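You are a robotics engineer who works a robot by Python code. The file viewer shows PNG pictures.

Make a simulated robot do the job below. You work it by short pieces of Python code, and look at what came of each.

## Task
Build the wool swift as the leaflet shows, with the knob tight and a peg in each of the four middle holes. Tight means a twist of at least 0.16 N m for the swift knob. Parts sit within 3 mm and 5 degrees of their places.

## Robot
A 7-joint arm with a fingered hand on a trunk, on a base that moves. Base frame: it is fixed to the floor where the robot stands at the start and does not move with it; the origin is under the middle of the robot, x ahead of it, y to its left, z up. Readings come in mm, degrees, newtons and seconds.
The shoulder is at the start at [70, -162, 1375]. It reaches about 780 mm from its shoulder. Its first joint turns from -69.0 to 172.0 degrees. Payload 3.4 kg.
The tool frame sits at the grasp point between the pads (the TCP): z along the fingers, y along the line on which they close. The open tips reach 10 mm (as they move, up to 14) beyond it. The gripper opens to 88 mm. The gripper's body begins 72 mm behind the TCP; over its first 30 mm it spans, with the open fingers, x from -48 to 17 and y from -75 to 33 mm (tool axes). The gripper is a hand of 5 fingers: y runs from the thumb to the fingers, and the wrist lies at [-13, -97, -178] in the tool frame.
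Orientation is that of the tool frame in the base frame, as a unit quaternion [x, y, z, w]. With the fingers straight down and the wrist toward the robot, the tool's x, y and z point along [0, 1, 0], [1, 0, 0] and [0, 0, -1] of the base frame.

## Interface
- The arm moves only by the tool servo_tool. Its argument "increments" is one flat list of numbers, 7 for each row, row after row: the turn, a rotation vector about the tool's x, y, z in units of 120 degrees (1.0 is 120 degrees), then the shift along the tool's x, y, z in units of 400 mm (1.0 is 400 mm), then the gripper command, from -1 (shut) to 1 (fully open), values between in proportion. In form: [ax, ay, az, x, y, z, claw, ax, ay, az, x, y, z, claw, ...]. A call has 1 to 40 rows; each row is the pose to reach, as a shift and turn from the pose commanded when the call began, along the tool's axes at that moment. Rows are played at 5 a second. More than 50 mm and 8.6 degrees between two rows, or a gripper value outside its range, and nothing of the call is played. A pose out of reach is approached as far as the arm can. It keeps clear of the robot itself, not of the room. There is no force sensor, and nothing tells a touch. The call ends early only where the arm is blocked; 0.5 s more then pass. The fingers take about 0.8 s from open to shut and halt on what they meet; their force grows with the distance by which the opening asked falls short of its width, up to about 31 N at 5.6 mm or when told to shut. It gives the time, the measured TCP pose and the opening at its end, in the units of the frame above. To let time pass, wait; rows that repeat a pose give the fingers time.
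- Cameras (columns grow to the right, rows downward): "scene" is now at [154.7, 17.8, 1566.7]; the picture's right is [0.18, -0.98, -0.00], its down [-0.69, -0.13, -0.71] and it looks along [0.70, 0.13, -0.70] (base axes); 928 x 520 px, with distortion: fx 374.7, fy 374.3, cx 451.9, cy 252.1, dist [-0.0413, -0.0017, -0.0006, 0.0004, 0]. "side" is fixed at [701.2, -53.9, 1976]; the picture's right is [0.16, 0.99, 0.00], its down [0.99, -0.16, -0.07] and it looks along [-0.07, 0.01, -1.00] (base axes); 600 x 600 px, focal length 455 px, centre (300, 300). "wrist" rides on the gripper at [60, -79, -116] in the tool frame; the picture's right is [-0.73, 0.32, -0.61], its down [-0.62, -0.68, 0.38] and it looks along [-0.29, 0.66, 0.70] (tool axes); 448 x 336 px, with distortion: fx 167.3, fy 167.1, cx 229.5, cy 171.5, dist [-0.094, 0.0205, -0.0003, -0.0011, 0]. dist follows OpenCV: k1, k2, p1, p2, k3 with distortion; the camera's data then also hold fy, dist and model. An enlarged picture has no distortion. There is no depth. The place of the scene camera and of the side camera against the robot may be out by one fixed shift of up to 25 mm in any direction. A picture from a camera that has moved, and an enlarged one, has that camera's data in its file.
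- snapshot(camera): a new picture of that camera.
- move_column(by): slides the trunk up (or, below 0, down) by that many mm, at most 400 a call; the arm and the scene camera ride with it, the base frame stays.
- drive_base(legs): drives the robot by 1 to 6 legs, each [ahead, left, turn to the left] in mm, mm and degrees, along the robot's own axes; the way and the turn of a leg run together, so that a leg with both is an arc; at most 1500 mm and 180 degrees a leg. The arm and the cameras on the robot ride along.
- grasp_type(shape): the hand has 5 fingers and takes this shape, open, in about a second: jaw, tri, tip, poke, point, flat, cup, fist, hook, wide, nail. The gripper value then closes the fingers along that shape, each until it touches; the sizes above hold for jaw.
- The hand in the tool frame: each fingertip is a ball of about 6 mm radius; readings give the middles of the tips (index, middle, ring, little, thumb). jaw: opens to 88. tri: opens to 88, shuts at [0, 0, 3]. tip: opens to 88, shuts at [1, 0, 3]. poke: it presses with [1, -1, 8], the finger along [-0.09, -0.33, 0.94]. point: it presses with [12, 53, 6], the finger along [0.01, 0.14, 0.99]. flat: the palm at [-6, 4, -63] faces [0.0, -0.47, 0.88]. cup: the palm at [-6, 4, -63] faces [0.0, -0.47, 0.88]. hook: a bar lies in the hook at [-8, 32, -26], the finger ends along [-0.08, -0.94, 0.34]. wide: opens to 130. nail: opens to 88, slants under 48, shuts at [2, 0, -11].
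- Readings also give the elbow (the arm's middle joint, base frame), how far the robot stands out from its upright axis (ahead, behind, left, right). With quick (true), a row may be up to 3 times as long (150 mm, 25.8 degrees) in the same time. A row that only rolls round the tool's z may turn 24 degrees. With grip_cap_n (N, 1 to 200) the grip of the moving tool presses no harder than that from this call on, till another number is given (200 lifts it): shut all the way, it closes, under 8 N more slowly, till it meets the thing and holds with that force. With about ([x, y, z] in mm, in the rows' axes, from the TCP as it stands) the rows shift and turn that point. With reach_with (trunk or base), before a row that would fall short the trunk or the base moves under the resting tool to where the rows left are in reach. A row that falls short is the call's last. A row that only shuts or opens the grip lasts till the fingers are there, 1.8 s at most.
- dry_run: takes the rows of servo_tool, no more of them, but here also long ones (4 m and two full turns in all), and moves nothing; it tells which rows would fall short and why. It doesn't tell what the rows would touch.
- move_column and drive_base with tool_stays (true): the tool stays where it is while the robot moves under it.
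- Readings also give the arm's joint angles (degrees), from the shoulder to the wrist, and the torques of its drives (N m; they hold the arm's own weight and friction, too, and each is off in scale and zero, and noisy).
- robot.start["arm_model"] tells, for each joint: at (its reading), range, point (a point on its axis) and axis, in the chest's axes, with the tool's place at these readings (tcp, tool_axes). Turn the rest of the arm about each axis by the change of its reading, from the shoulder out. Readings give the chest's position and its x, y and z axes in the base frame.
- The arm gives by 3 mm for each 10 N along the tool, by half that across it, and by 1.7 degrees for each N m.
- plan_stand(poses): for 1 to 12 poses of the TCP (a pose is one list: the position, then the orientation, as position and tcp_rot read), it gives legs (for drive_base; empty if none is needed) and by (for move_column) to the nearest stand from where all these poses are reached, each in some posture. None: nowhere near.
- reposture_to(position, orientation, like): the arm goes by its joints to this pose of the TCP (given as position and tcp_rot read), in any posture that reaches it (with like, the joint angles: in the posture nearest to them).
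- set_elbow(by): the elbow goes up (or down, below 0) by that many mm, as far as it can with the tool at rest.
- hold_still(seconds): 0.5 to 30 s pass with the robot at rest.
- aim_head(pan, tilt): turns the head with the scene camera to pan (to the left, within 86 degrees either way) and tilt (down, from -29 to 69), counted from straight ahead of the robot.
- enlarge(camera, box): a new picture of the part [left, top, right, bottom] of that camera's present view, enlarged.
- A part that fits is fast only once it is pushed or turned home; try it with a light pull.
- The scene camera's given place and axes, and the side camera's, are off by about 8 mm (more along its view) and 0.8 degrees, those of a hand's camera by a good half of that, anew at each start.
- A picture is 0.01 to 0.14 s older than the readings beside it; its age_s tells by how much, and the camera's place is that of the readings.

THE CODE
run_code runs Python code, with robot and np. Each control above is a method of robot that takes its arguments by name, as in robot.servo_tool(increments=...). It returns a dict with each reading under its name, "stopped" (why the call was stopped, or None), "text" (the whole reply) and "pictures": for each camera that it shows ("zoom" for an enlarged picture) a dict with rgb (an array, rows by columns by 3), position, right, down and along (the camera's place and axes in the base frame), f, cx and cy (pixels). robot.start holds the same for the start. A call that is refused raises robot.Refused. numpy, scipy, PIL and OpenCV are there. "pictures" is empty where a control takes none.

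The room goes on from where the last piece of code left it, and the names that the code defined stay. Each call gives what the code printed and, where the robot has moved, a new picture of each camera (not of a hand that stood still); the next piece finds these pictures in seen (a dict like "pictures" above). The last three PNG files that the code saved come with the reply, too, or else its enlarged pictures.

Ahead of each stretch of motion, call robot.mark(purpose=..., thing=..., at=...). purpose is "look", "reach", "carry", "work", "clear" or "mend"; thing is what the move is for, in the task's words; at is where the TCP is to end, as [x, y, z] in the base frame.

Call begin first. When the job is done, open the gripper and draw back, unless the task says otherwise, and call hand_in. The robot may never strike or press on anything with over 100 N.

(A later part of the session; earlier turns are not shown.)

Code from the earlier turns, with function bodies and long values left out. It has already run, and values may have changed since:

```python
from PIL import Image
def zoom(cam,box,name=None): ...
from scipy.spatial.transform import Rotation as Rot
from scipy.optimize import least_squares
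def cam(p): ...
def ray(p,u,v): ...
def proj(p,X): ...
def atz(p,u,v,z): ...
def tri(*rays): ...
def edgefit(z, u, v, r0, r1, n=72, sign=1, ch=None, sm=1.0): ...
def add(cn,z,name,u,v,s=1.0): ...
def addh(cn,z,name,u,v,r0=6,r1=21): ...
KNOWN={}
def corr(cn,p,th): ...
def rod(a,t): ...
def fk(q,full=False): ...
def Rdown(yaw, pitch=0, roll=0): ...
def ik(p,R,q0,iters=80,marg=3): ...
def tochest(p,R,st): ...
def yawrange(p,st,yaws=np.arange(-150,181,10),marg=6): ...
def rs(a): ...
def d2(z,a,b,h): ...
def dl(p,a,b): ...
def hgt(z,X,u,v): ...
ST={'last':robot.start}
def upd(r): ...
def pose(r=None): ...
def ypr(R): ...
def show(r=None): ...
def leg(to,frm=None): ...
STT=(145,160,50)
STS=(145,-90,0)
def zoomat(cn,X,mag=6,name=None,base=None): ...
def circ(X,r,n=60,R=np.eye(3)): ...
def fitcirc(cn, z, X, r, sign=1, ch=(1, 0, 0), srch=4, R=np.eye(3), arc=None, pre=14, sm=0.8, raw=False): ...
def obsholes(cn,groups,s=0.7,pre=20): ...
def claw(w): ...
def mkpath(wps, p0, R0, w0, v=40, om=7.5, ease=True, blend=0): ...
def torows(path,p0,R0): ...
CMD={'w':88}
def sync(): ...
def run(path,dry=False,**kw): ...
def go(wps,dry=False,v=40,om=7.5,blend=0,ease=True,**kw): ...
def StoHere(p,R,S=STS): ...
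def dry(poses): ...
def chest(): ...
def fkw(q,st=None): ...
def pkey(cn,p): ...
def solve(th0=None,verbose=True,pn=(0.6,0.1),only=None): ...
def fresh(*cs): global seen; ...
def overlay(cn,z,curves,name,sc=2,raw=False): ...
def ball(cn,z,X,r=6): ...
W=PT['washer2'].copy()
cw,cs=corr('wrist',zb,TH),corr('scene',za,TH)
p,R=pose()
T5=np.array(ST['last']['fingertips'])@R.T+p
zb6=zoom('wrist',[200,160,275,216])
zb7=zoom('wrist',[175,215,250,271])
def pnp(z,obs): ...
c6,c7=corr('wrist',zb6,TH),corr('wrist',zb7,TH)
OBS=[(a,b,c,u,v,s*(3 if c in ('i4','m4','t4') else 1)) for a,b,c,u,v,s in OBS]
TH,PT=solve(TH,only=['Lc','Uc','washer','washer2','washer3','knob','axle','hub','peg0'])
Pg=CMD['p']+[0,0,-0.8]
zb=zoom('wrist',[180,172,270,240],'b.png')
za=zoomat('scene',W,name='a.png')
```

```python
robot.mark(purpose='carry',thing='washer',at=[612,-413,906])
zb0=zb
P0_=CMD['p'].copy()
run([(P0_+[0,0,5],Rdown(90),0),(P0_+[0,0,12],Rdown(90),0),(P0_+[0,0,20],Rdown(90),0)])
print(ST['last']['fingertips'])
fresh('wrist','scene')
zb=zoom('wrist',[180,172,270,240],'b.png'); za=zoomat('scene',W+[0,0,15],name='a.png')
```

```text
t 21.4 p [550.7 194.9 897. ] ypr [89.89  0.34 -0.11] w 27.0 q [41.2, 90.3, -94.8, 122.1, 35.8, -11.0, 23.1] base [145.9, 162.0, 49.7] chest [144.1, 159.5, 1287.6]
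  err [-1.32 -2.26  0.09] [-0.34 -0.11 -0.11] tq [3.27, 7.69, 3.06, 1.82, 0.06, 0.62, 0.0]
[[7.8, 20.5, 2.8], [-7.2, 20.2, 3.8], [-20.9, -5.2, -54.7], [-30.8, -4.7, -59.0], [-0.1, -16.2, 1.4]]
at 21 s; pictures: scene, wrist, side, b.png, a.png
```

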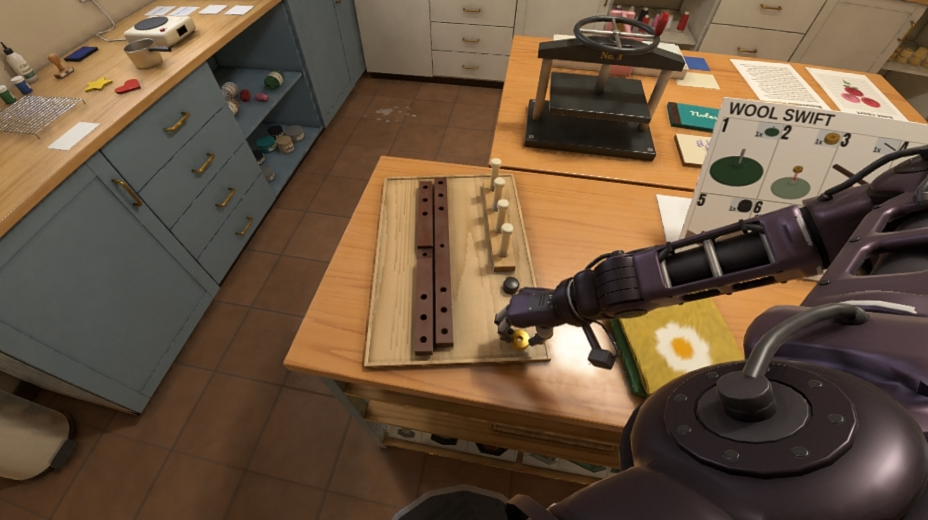

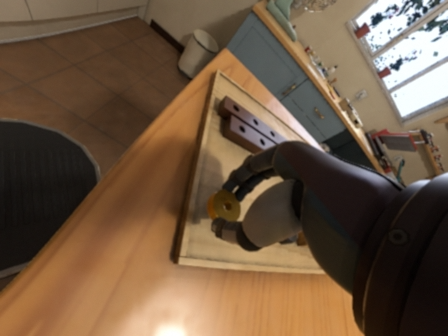

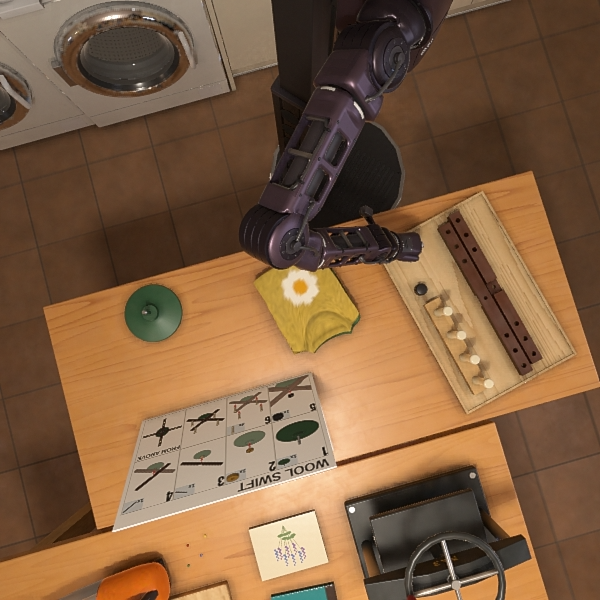

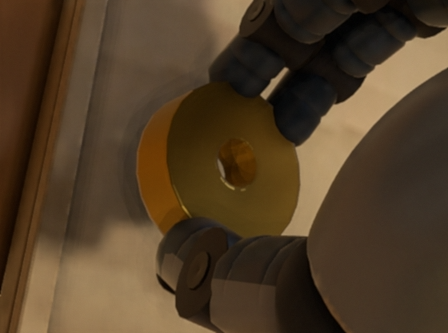

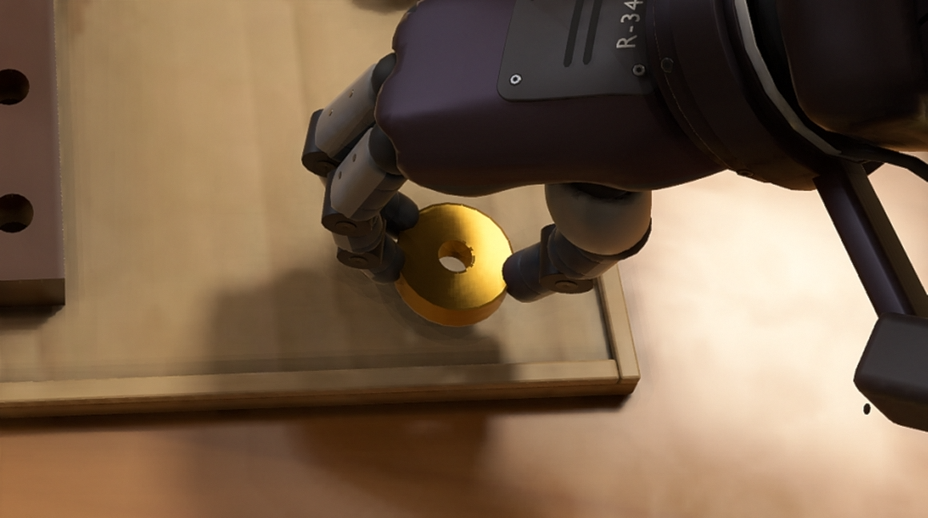

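```python
def intool(X,r=None):
    p,R=pose(r); return (np.array(X)-p)@R
cw,cs=corr('wrist',zb,TH),corr('scene',za,TH)
X,res=tri(ray(cw,237.5,163.5),ray(cs,456.5,256)); print(intool(X),res)
p,R=pose(); print(intool(atz(cw,237.5,163.5,p[2]+1.1)))
def predrive(p,R,S):
    x,y,h=ST['last']['robot x, y, heading']
    Ra=Rot.from_euler('z',S[2],degrees=True).as_matrix(); Rb=Rot.from_euler('z',h,degrees=True).as_matrix()
    return Rb@Ra.T@(np.array(p,float)-[S[0],S[1],0])+[x,y,0],Rb@Ra.T@R
def drive(S):
    r=upd(robot.drive_base(legs=[leg(S)])); show(); sync(); return r
sync(); CMD['w']=0
pp,RR=predrive([612,-413,1005],Rdown(40),STS); print(pp,ypr(RR))
go([([570,205,985],Rdown(90),0),(pp,RR,0)],blend=0.7)
drive(STS)
```

```text
[ 1.15  3.37 -1.53] [np.float64(0.4185355952473179), np.float64(0.41853559524732975)]
[ 0.47  3.74 -1.12]
[ 694.29  309.25 1005.  ] [89.7  0.   0. ]
t 24.1 p [ 694.   310.6 1007.2] ypr [89.77 -0.23  0.  ] w 27.4 q [59.3, 76.6, -74.1, 97.1, 98.7, -42.9, -28.9] base [145.9, 162.0, 49.7] chest [143.3, 160.8, 1291.1]
  err [-0.29  1.35  2.2 ] [ 0.23 -0.    0.07] tq [7.5, 5.5, 5.11, 0.93, 0.13, 0.57, 0.07]
t 26.9 p [ 612.9 -412.3 1007.1] ypr [40.46 -0.05 -0.1 ] w 26.2 q [59.3, 76.6, -74.1, 97.1, 98.7, -42.9, -29.0] base [139.7, -92.9, 0.1] chest [141.3, -92.5, 1290.6]
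at 27 s; pictures: scene, wrist, side
```

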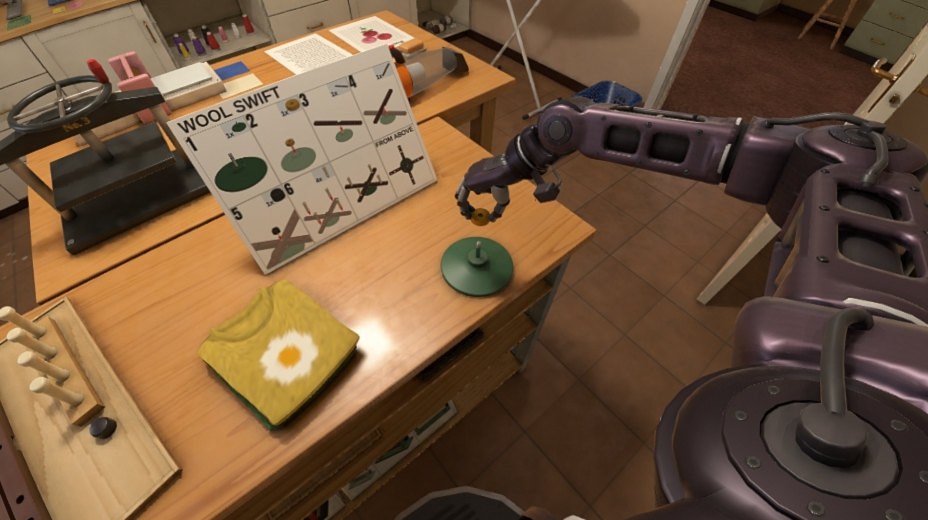

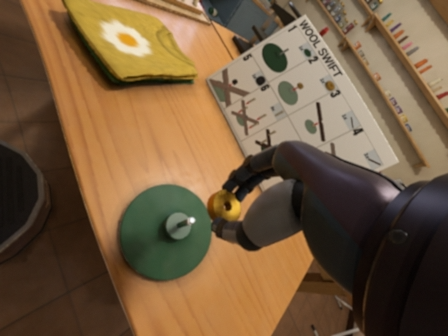

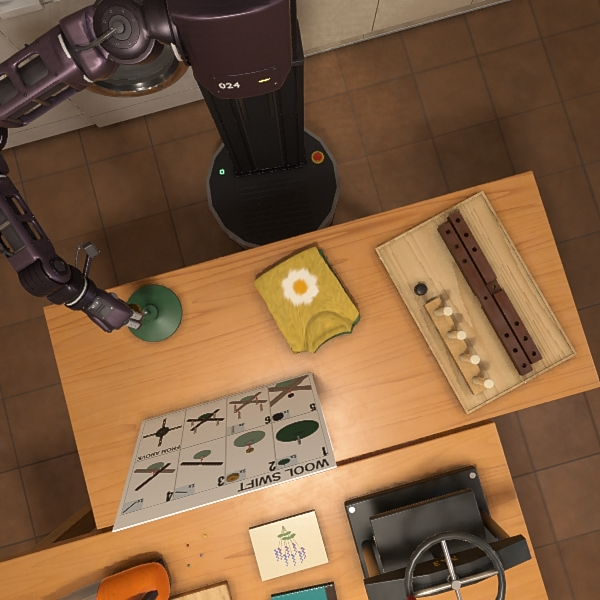

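```python
zb=zoom('wrist',[160,185,250,252],'b.png'); za=zoom('scene',[420,195,540,282],'a.png')
print(proj(corr('wrist',zb,TH),[PT['axle'],PT['hub']]),proj(corr('scene',za,TH),[PT['axle'],PT['hub']]))
zc=zoom('wrist',[155,195,230,251]);Image.fromarray(zc['rgb']).resize((896,672),Image.BICUBIC).save('c.png');print(zc['rgb'].shape)
```

```text
[[151.93 176.52]
 [ 87.84 202.47]] [[456.15 284.01]
 [450.32 366.62]]
(333, 448, 3)
at 27 s; pictures: b.png, a.png, c.png
```

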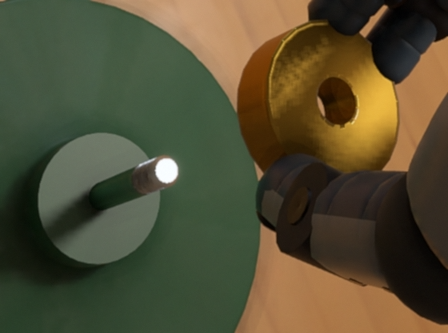

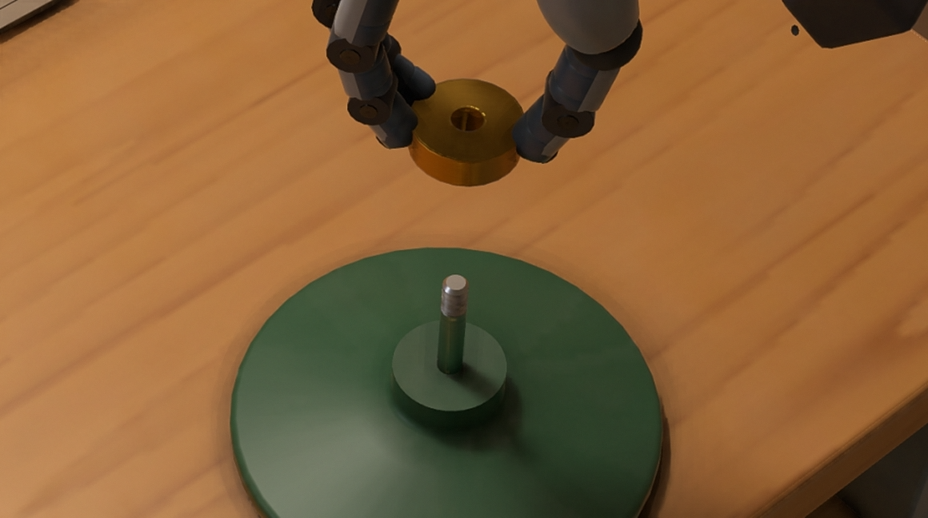

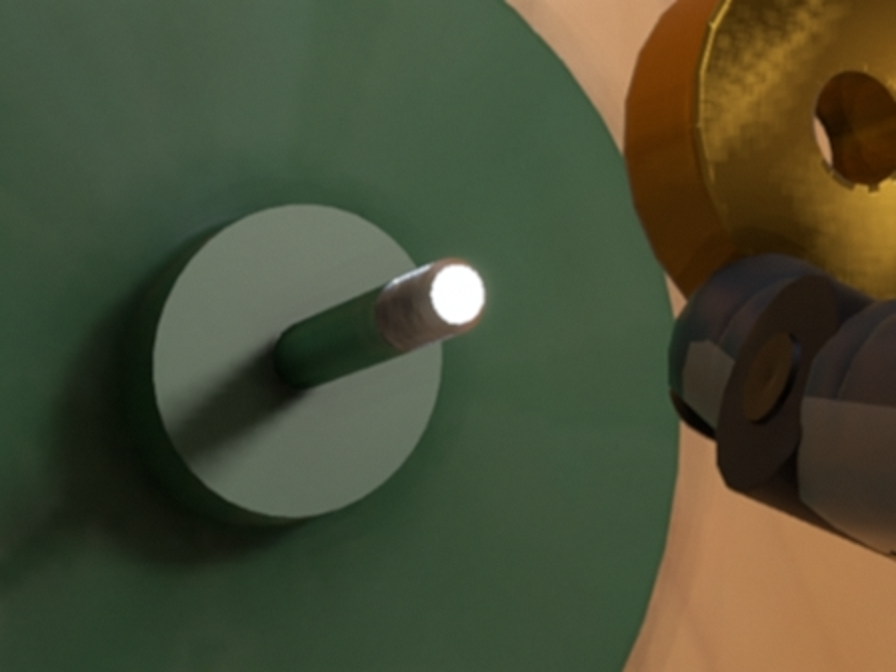

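```python
c,d,dr,sd=fitcirc('wrist',zc,PT['hub'],18.2,sign=-1,ch=(1,0,0),pre=25); print(c,d,dr,sd); add('wrist',zc,'hub',*c,0.7)
c,d,dr,sd=fitcirc('wrist',zc,PT['axle'],2.9,sign=-1,ch=(0,0,1),pre=25); print(c,d,dr,sd); add('wrist',zc,'axle',*c,0.7)
c,d,dr,sd=fitcirc('scene',za,PT['hub'],18.2,sign=0,ch=(1,1,1),pre=6); print(c,d,dr,sd); add('scene',za,'hub',*c,0.7)
add('scene',za,'axle',455.7,282.2,0.7)
add('scene',za,'wh1',468.3,119,1); add('wrist',zb,'wh1',337.5,101.5,1.2)
zl=zoom('wrist',[195,5,405,170],'a.png'); zl2=zoom('scene',[150,30,460,290],'b.png')
print(proj(corr('wrist',zl,TH),[PT[k] for k in ('lfTL','lfTR','lfBL')]),proj(corr('scene',zl2,TH),[PT[k] for k in ('lfTL','lfTR','lfBL','lfBR','lfX')]))
TH,PT=solve(TH,only=['Lc','washer','knob','axle','hub','wh1'])
```

```text
[152.57 175.92] [17.18 -7.63] -1.9865232115945002 0.40362996431723125
[229.   145.68] [17.85 -7.19] 0.4602123642871629 0.19030912409631526
[449.54 364.73] [-0.79 -1.89] -0.574007353379309 0.1901658112295226
[[225.99  25.86]
 [411.95 317.77]
 [ 33.91 162.18]] [[197.73 191.31]
 [632.32  42.07]
 [398.04 487.3 ]
 [729.64 307.47]
 [671.92 278.01]]
shift [  4.99  -4.22 -10.84] scene [ 0.29  0.52  3.67 -0.25 -0.89 -0.49] side [ 1.31  0.34 -0.86 -0.24 -0.56 -0.28] wrist [ 1.46 -3.13  0.58  0.31 -0.1   0.03]
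sd [1.96 2.14 4.39 2.23 3.02 3.55 0.09 0.15 0.1  3.01 2.96 4.39 0.13 0.12 0.1  0.52 0.66 1.19 0.14 0.11 0.11] cost 28.8 n 135
scene [ 154.7   17.8 1566.7] [-0.01 -0.13 -0.01 -0.    0.02 -0.02]
scene [ 268.2  225.  1465.4] [-0.04  0.11 -0.03 -0.01 -0.04  0.01]
scene [ 268.7  225.2 1466.1] [ 0.11 -0.13  0.05  0.01  0.04 -0.01]
scene [ 268.8  224.9 1465.3] [-0.01  0.02 -0.01 -0.   -0.    0.  ]
scene [ 268.9  225.  1465.3] [-0.07  0.11 -0.07 -0.02 -0.04  0.01]
scene [ 272.7 -145.2 1468.6] [ 0.03 -0.    0.05  0.01  0.   -0.  ]
wrist [ 249.7 -324.9 1275.1] [ 0.35 -0.04  0.24  0.07  0.06  0.01]
wrist [ 489.7  124.6 1115.2] [-0.52 -0.56  0.28  0.03 -0.05 -0.01]
wrist [490.  118.2 995. ] [ 0.9  -0.24  0.02 -0.07  0.06 -0.  ]
wrist [ 492.   118.9 1000.5] [-0.23  0.68  0.25  0.05  0.01 -0.  ]
wrist [ 492.1  120.1 1023.3] [-0.04  0.03 -0.    0.   -0.    0.  ]
wrist [ 492.2  120.1 1023.3] [-0.13 -0.16 -0.56 -0.03 -0.06 -0.03]
wrist [ 492.9  120.1 1002.2] [-0.24  0.   -0.12  0.01 -0.02  0.  ]
wrist [ 515.  -418.4 1123.2] [-0.88 -0.   -0.41 -0.04 -0.09  0.01]
wrist [ 552.2  140.8 1185.9] [0.36 0.63 0.04 0.06 0.02 0.03]
Lc [676.86 406.32 878.69] [0.78 0.8  1.13]
axle [ 614.8  -412.65  935.87] [1.29 0.68 1.61]
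hub [ 614.57 -412.59  895.16] [1.28 0.71 1.71]
knob [657.26 233.01 887.06] [1.01 1.01 1.9 ]
washer [553.72 197.27 880.79] [0.62 0.65 1.14]
wh1 [ 614.89 -412.61 1007.03] [1.47 0.66 1.6 ]
at 27 s; pictures: a.png, b.png
```

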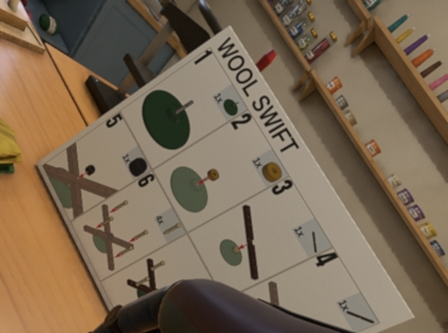

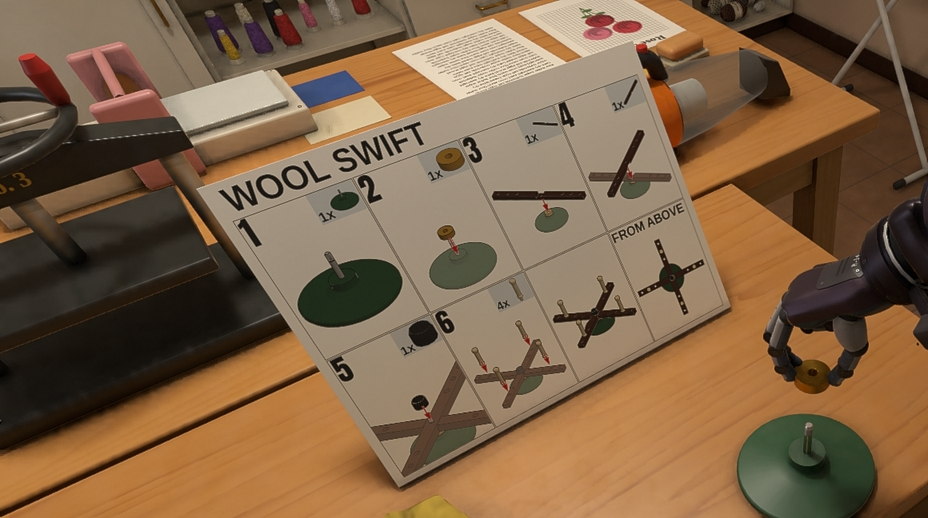

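```python
add('wrist',zl,'lfTL',228,26,1.5); add('wrist',zl,'lfTR',414,318,1.5); add('wrist',zl,'lfBL',35,164,1.5)
add('scene',zl2,'lfTL',196,189,1.5); add('scene',zl2,'lfTR',633,42,1.5); add('scene',zl2,'lfBL',398,487,1.5); add('scene',zl2,'lfBR',731,307,1.5); add('scene',zl2,'lfX',671,277,1)
TH,PT=solve(TH,verbose=False); print(TH,PT['axle'],PT['wh1'])
d=PT['axle']+[0,0,14]-PT['wh1']; print(d)
go([(CMD['p']+d,CMD['R'],0)],v=25)
fresh('wrist','scene')
zb=zoom('wrist',[180,180,255,236]); za=zoomat('scene',PT['axle'],name='a.png')
Image.fromarray(zb['rgb']).resize((896,666),Image.BICUBIC).save('b.png')
```

```text
[  4.95  -4.35 -11.12  -0.17   0.47   3.53  -0.23  -0.86  -0.51   1.67   0.    -1.21  -0.26  -0.58  -0.27   1.43  -3.16   0.49   0.31  -0.09   0.01] [ 614.68 -412.62  936.07] [ 614.84 -412.57 1007.11]
[ -0.16  -0.05 -57.04]
t 28.1 p [ 614.7 -413.5  950.2] ypr [40.46  0.    0.  ] w 26.2 q [52.9, 72.5, -75.4, 91.3, 99.6, -36.0, -34.4] base [139.8, -92.9, 0.1] chest [142.4, -91.7, 1291.1]
  err [ 1.96 -1.15  0.14] [ 0.05  0.1  -0.  ] tq [8.07, 6.03, 4.79, 1.02, 0.13, 0.49, 0.07]
at 28 s; pictures: scene, wrist, side, a.png, b.png
```

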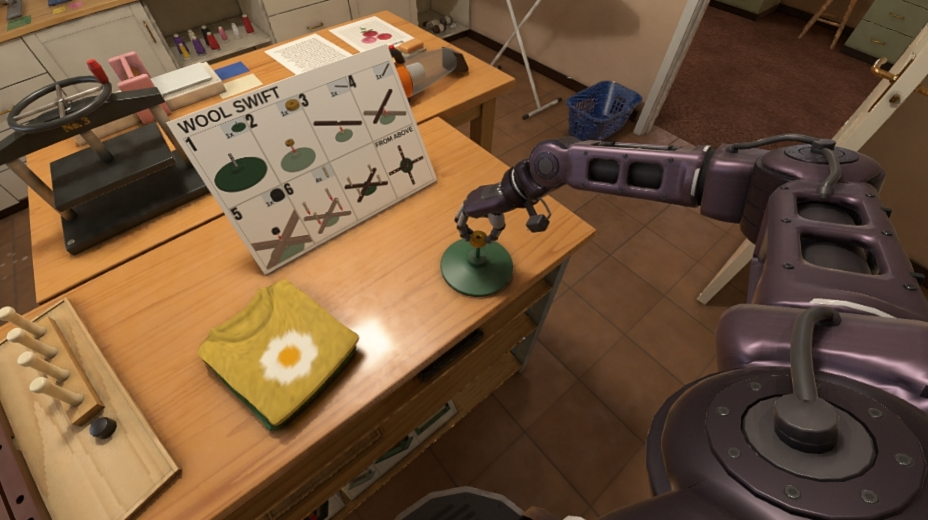

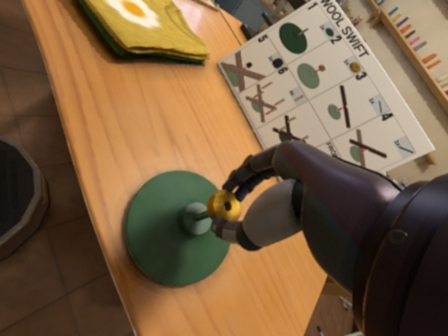

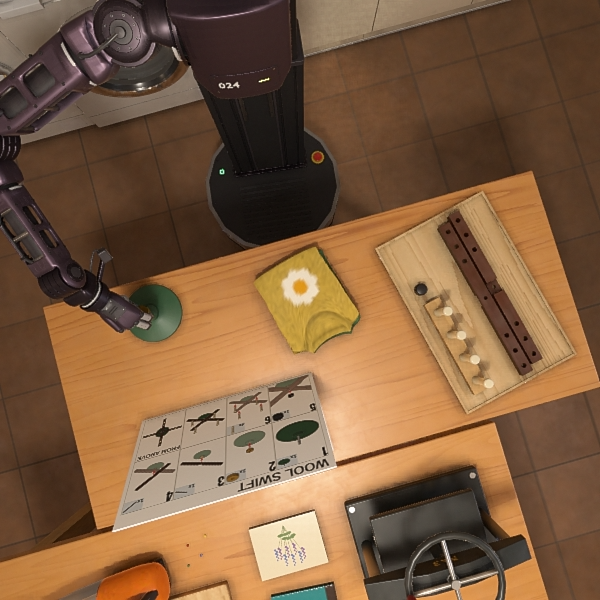

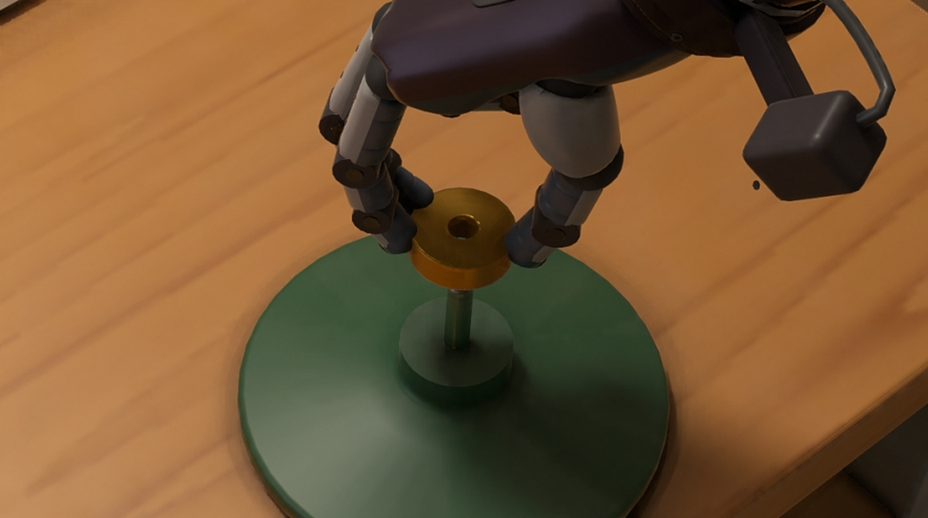

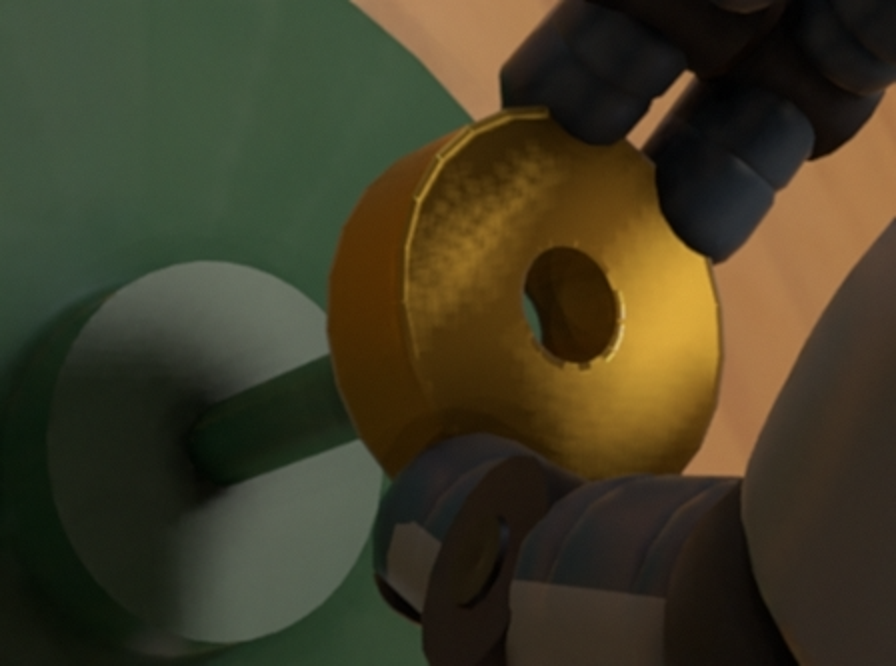

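```python
def anchored(cn,z,X,uv):
    c=corr(cn,z,TH); o,d=ray(c,*uv); t=(X-o)@d; c['position']=c['position']+(X-(o+t*d)); return c
hw,d,dr,sd=fitcirc('wrist',zb,PT['hub'],18.0,sign=-1,ch=(1,0,0),pre=20,arc=(60,300)); print(hw,d,dr,sd)
hs,d,dr,sd=fitcirc('scene',za,PT['hub'],18.0,sign=0,ch=(1,1,1),pre=6); print(hs,d,dr,sd)
cw=anchored('wrist',zb,PT['hub'],hw); cs=anchored('scene',za,PT['hub'],hs)
X,res=tri(ray(cw,286.5,152.5),ray(cs,464,226.5)); print(X,res,X-PT['axle'],X-PT['hub'])
overlay('wrist',zb,[circ(PT['hub'],18),circ(X,15.5),circ(X,4.5),circ(X-[0,0,10],15.5)],'b.png') if 0 else None
overlay('wrist',{**cw,'rgb':zb['rgb']},[circ(PT['hub'],18),circ(X,15.5),circ(X,4.5),circ(X-[0,0,10],15.5),circ(PT['hub'],4),circ(PT['hub']+[0,0,15],4)],'b.png',raw=True)
```

```text
[112.19 222.18] [ 2.52 -2.55] 0.0012199663293550184 0.19294781468636849
[456.59 340.83] [-0.76  0.39] -0.040321481626794525 0.18583177847000737
[ 615.37 -412.76  950.36] [np.float64(0.005596879887936494), np.float64(0.0055968798879012)] [ 0.69 -0.14 14.29] [ 0.93 -0.19 54.97]
at 28 s; pictures: b.png
```

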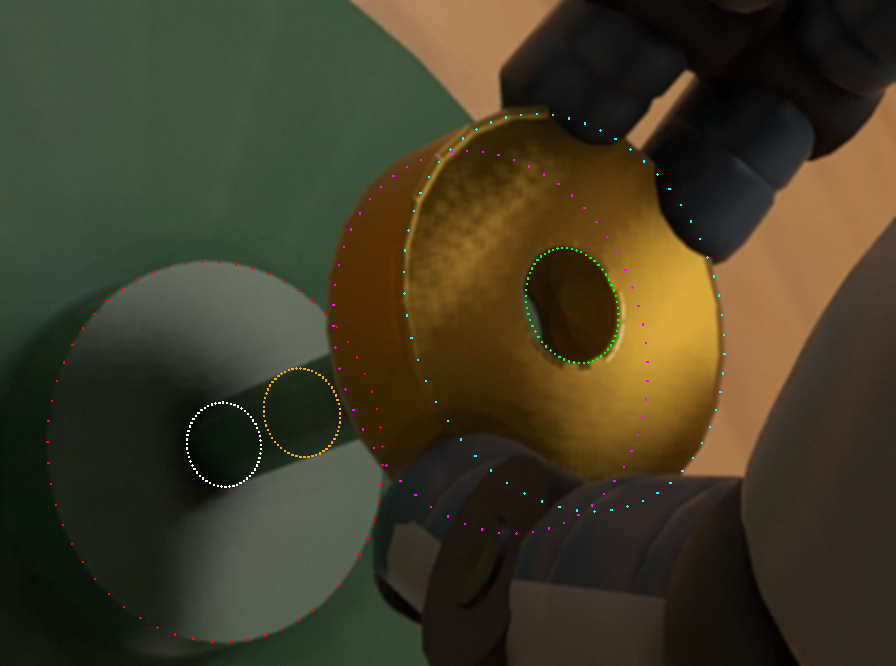

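```python
add('wrist',zb,'hub',*hw,0.7); add('scene',za,'hub',*hs,0.7); add('wrist',zb,'wh2',286.5,152.5,1.2); add('scene',za,'wh2',464,226.5,1)
P=CMD['p']+[-0.8,0.2,0]; R=CMD['R']
run([(P+[0,0,-z],R,0) for z in (2.5,5,8,12,17)])
fresh('wrist','scene')
zb=zoom('wrist',[180,180,255,236]); za=zoomat('scene',PT['axle'],name='a.png')
Image.fromarray(zb['rgb']).resize((896,666),Image.BICUBIC).save('b.png')
```

```text
t 29.5 p [ 613.5 -413.6  931. ] ypr [40.46 -0.1   0.05] w 25.2 q [50.8, 71.3, -75.6, 89.4, 100.4, -34.0, -36.5] base [139.7, -92.9, 0.1] chest [142.4, -91.8, 1291.1]
  err [ 1.56 -1.45 -2.06] [0.15 0.06 0.  ] tq [7.49, 6.45, 4.84, 0.9, 0.16, 0.49, 0.07]
at 30 s; pictures: scene, wrist, side, a.png, b.png
```

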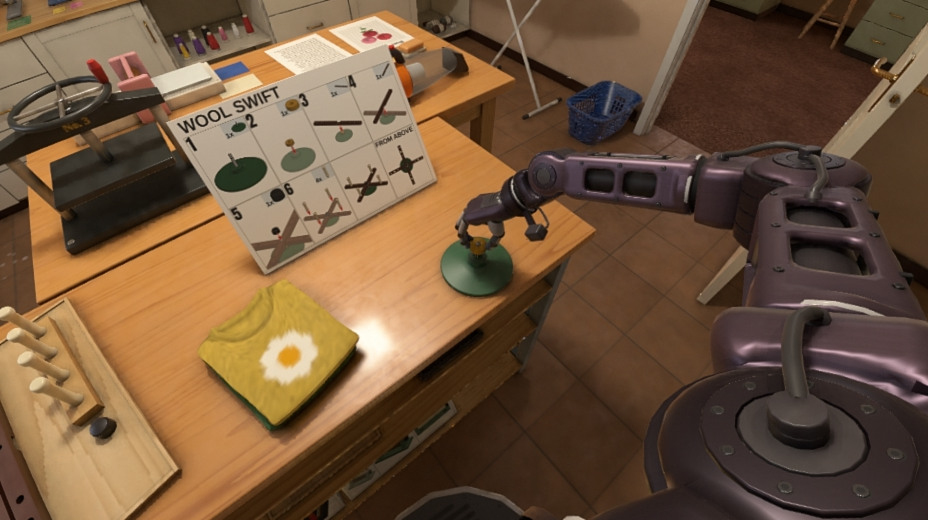

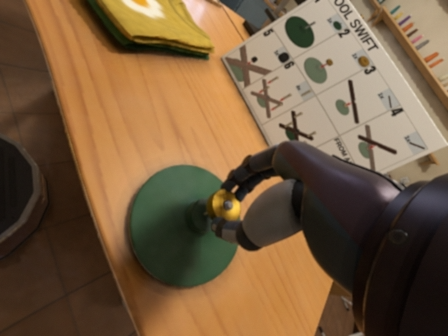

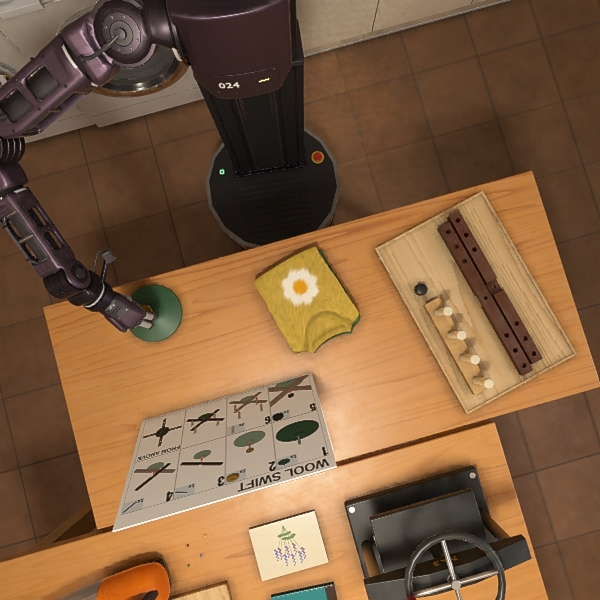

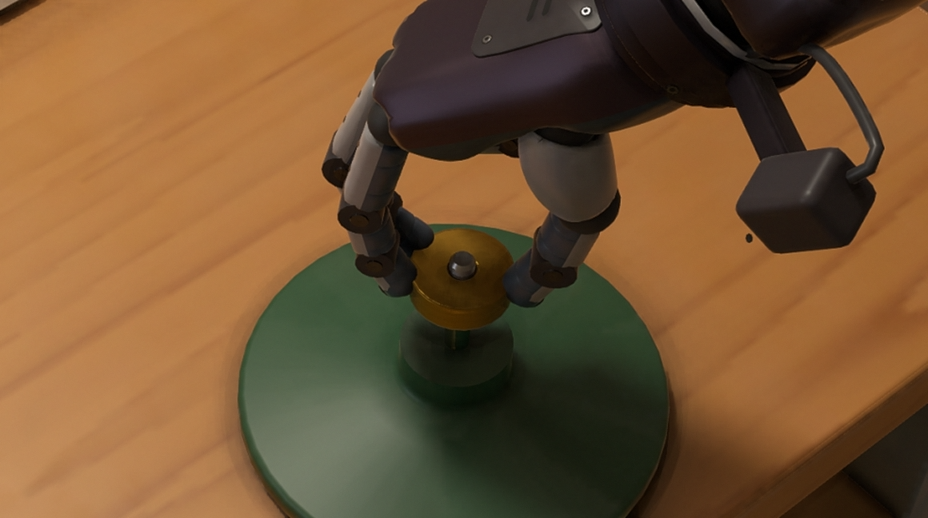

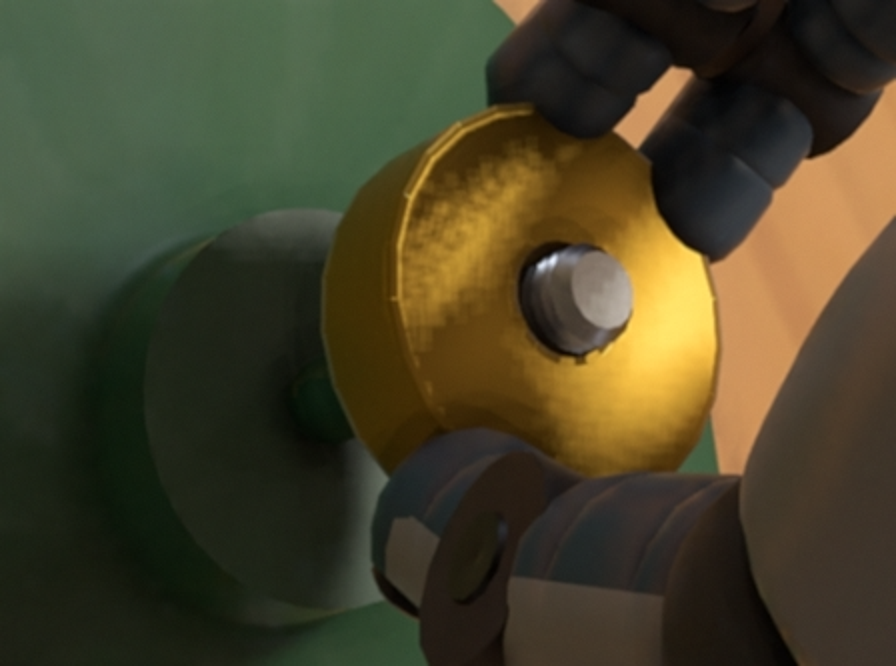

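```python
P=CMD['p'].copy(); R=CMD['R']
run([(P+[0,0,-z],R,0) for z in (7,15,22,26.5)])
robot.mark(purpose='clear',thing='washer',at=[614,-413,1000])
P=CMD['p'].copy()
run([(P,R,40),(P,R,56),(P+[0,0,12],R,56),(P+[0,0,40],R,56)])
fresh('wrist','scene')
zb=zoom('wrist',[160,180,250,248]); za=zoomat('scene',PT['axle'],name='a.png')
Image.fromarray(zb['rgb']).resize((896,672),Image.BICUBIC).save('b.png')
```

```text
t 30.7 p [ 614.7 -413.7  906.5] ypr [40.46 -0.1   0.05] w 25.7 q [47.9, 68.7, -75.4, 85.6, 102.1, -31.8, -40.3] base [139.7, -92.9, 0.1] chest [142.4, -91.8, 1291.1]
  err [ 2.76 -1.55 -0.06] [0.15 0.06 0.  ] tq [7.54, 6.1, 4.66, 0.67, 0.18, 0.53, 0.03]
t 32.8 p [ 613.1 -414.5  948.2] ypr [40.46 -0.05 -0.1 ] w 55.7 q [51.6, 72.5, -73.9, 91.2, 99.4, -36.2, -34.6] base [139.7, -92.9, 0.1] chest [142.2, -91.6, 1291.1]
  err [ 1.16 -2.35  1.64] [ 0. -0. -0.] tq [7.57, 6.05, 4.87, 0.31, 0.28, 0.38, -0.02]
at 33 s; pictures: scene, wrist, side, a.png, b.png
```

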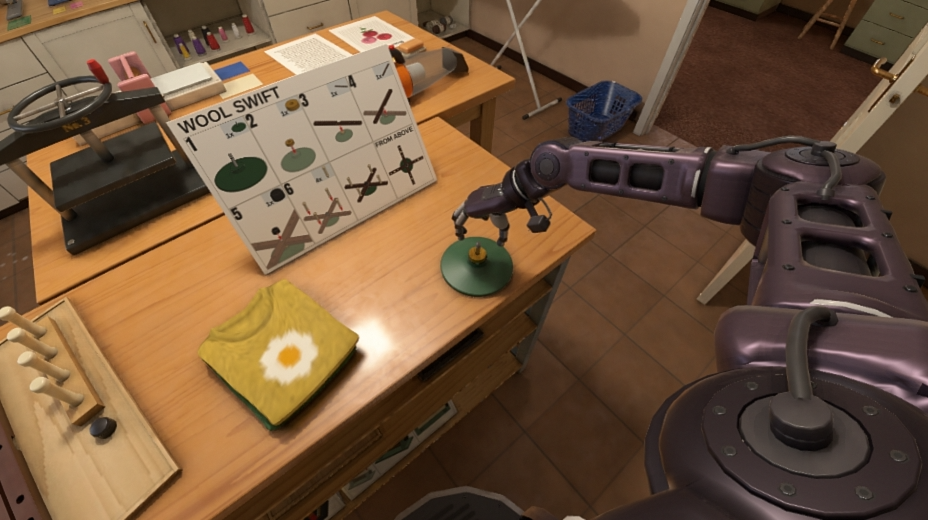

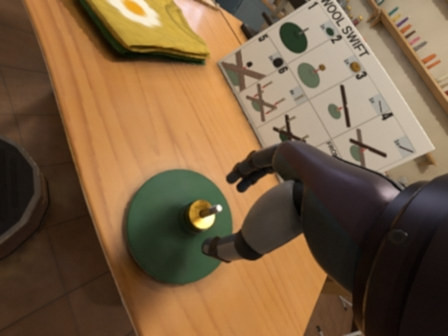

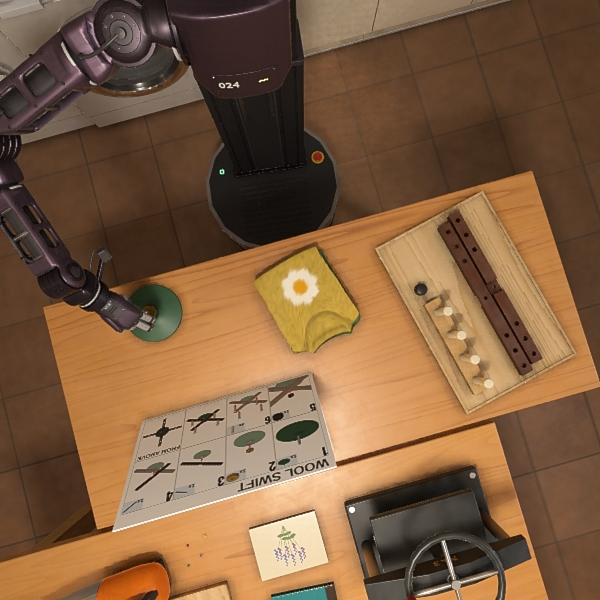

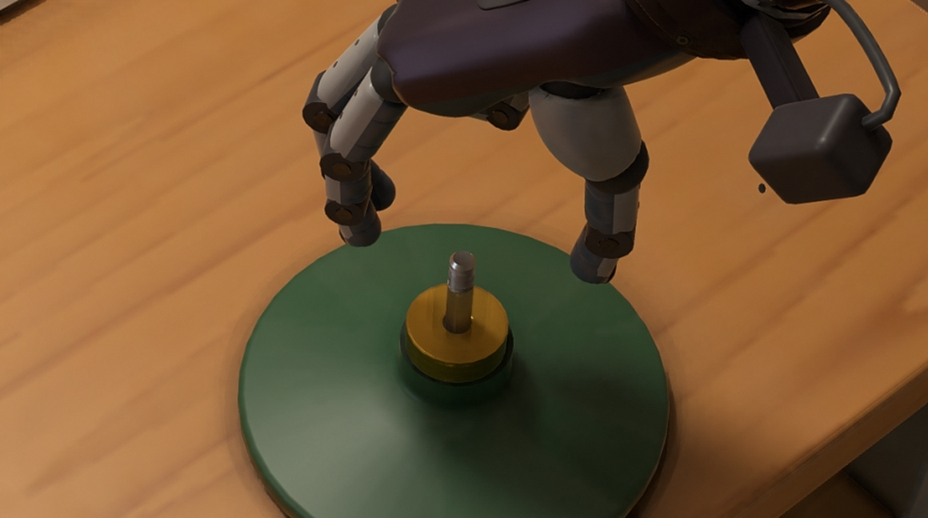

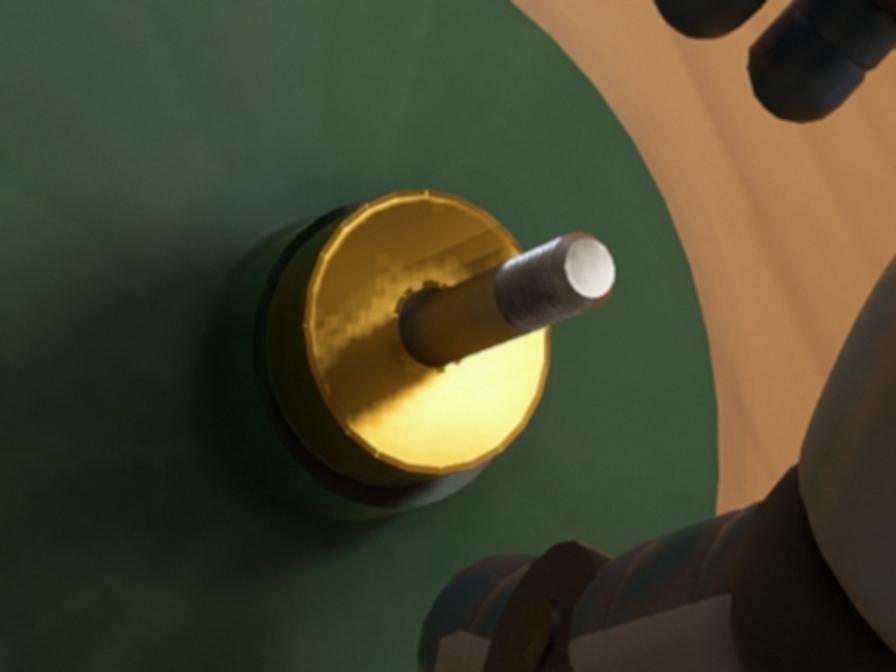

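```python
add('wrist',zb,'axle',295.2,133.3,0.7); add('scene',za,'axle',462.3,258.3,0.7)
add('wrist',zb,'wtop',216,163.5,1.5); add('scene',za,'wtop',457.5,324,1.2)
TH,PT=solve(TH,verbose=False); print(TH,PT['axle'],PT['hub'],PT['wtop'])
av=PT['L5']-PT['L0']; av[2]=0; av/=np.linalg.norm(av); nv=np.array([-av[1],av[0],0]); YL=np.degrees(np.arctan2(nv[1],nv[0])); print(YL)
Lc=np.mean([PT[f'L{i}'] for i in range(6)],0); print(Lc,PT['Lc'])
robot.mark(purpose='reach',thing='notched arm',at=[float(a) for a in Lc+34.5*nv+4*av])
sync()
tgt=Lc+34.5*nv+4*av; tgt[2]=1000
pp,RR=predrive(tgt,Rdown(YL),STT); print(pp,ypr(RR))
go([(CMD['p']+[10,10,30],CMD['R'],56),(pp,RR,56)],blend=0.6)
drive(STT)
```

```text
[  4.77  -4.76 -10.84  -0.31   0.5    3.82  -0.23  -0.88  -0.53   2.04   0.03  -1.02  -0.27  -0.57  -0.3    1.4   -3.13   0.39   0.33  -0.09  -0.01] [ 614.95 -412.61  936.25] [ 614.71 -412.54  895.61] [ 614.21 -412.09  905.07]
109.51481283590059
[676.72 406.3  887.81] [676.67 406.26 878.82]
[ 691.49 -313.24 1000.  ] [59.61  0.    0.  ]
t 34.3 p [ 690.6 -311.9  999.6] ypr [59.62 -0.28 -0.16] w 55.7 q [64.8, 52.9, -72.4, 78.6, 100.9, -55.1, -44.4] base [139.7, -92.9, 0.1] chest [141.4, -92.7, 1292.6]
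  err [-0.89  1.34 -0.4 ] [ 0.16 -0.28  0.01] tq [10.32, 2.05, 5.04, 0.95, 0.35, 0.33, 0.0]
t 37.2 p [680.6 421.7 999.6] ypr [108.06  -0.11  -0.02] w 55.7 q [64.7, 52.9, -72.4, 78.6, 101.1, -55.1, -44.6] base [149.7, 156.4, 48.9] chest [150.5, 156.4, 1292.0]
at 37 s; pictures: scene, wrist, side
```

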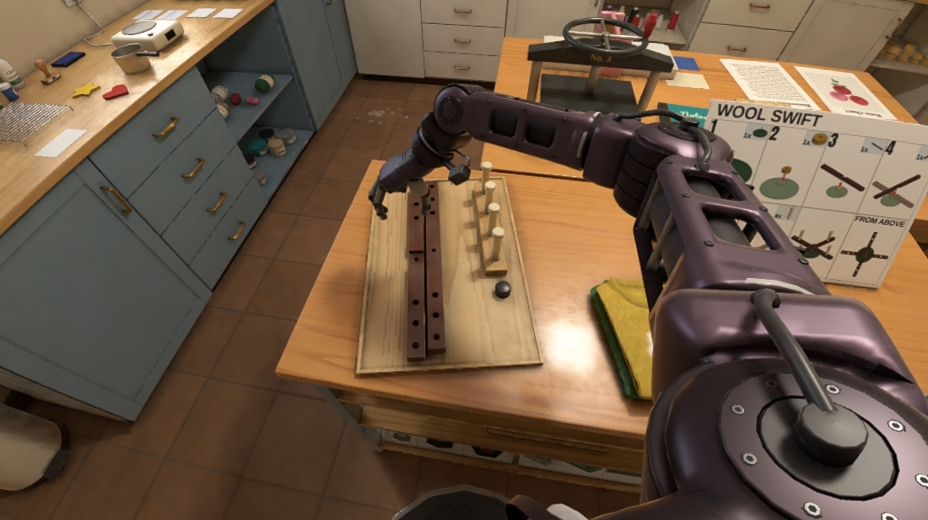

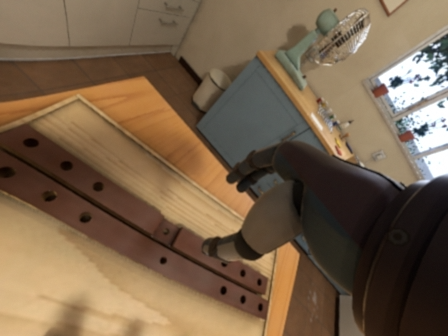

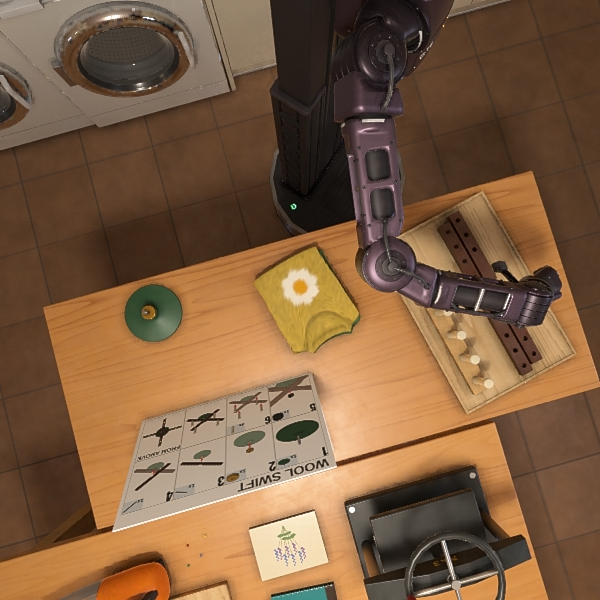

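```python
obsholes('wrist',[['Lc','Uc'],['L2','U2'],['L1','U1'],['U3','U4','U5']],pre=14)
obsholes('scene',[['L0','L1','U0','U1','L2','U2'],['Lc','Uc']],pre=8)
TH,PT=solve(TH,verbose=False); print(TH,PT['Lc'],PT['Uc'],PT['axle'])
za=zoom('scene',[360,100,500,230],'a.png')
p,R=pose()
cs=corr('scene',za,TH)
pts=[p+R@[0,y,z] for y in (-100,-75,-50,-25,0,25) for z in (0,-25,-50,-75,-100,-125)]
overlay('scene',za,[np.array([q]) for q in pts],'a.png',sc=1)
zb=zoomat('wrist',PT['Lc'],name='b.png')
```

```text
wrist Lc [ 1.78 -7.81] -0.4 0.35
wrist Uc [  1.26 -10.43] -0.2 0.19
wrist L2 [ 6.27 -7.68] -0.9 0.21
wrist U2 [  7.68 -10.62] -0.9 0.47
wrist L1 [ 8.73 -7.4 ] -0.9 0.2
wrist U1 [10.22 -9.95] -1.0 0.45
wrist U3 [-2.34 -9.23] -0.8 0.19
wrist U4 [-3.21 -8.79] -0.8 0.17
wrist U5 [-4.07 -8.4 ] -0.7 0.19
scene L0 [-2.42  0.98] -0.3 0.17
scene L1 [-2.54  0.91] -0.3 0.02
scene U0 [-2.49  0.81] -0.3 0.19
scene U1 [-2.45  0.72] -0.4 0.19
scene L2 [-2.31  0.87] -0.3 0.02
scene U2 [-2.36  0.88] -0.3 0.17
scene Lc [-2.45  0.81] -0.1 0.17
scene Uc [-2.35  0.77] -0.0 0.18
[  4.59  -4.77 -10.45  -0.33   0.52   3.59  -0.24  -0.89  -0.56   2.5   -0.15  -0.93  -0.26  -0.59  -0.32   1.4   -3.6   -0.45   0.28  -0.12  -0.12] [676.1  406.5  878.89] [699.77 378.71 887.98] [ 614.66 -412.5   936.59]
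at 37 s; pictures: a.png, b.png
```

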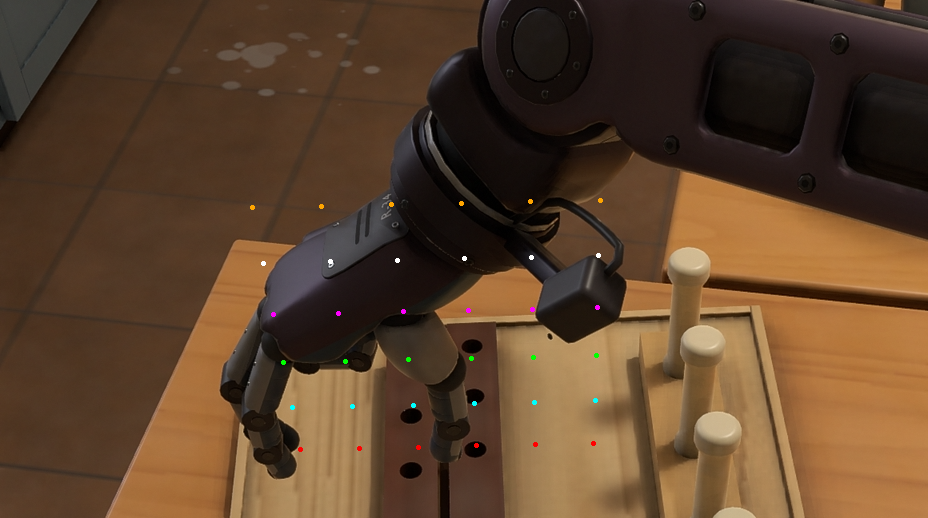

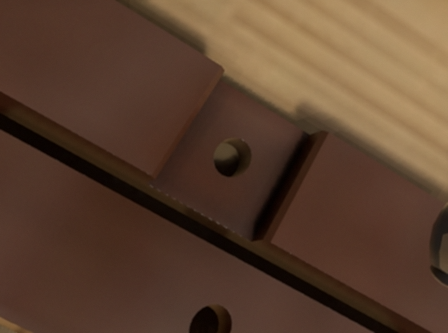

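```python
av=PT['L5']-PT['L0']; av[2]=0; av/=np.linalg.norm(av); nv=np.array([-av[1],av[0],0]); YL=np.degrees(np.arctan2(nv[1],nv[0]))
Lc=np.mean([PT[f'L{i}'] for i in range(6)],0); RL=Rdown(YL)
def Lp(a,n,z): q=Lc+a*av+n*nv; q[2]=z; return q
robot.mark(purpose='work',thing='plain arm, pushed aside to free the notched arm',at=[float(a) for a in Lp(3,-3,889)])
path=mkpath([(Lp(3,34.5,905),RL,56)],CMD['p'],CMD['R'],56,v=35)+[(Lp(3,34.5,z),RL,56) for z in (895,889,888.5)]
path+=[(Lp(3,n,888.5),RL,56) for n in (29,22,15,8,2,-3)]
run(path)
fresh('wrist','scene')
za=zoomat('scene',Lc,name='a.png'); zb=zoom('wrist',[150,150,290,255],'b.png')
```

```text
t 40.3 p [679.1 404.4 889.4] ypr [109.34  -0.26   0.19] w 55.5 q [52.8, 47.3, -71.4, 65.7, 105.3, -47.7, -61.2] base [149.7, 156.4, 48.9] chest [150.5, 156.1, 1291.7]
  err [-0.8  -0.27  0.9 ] [ 0.19  0.26 -0.2 ] tq [10.22, 4.04, 3.9, 0.77, 0.16, 0.16, 0.04]
at 40 s; pictures: scene, wrist, side, a.png, b.png
```

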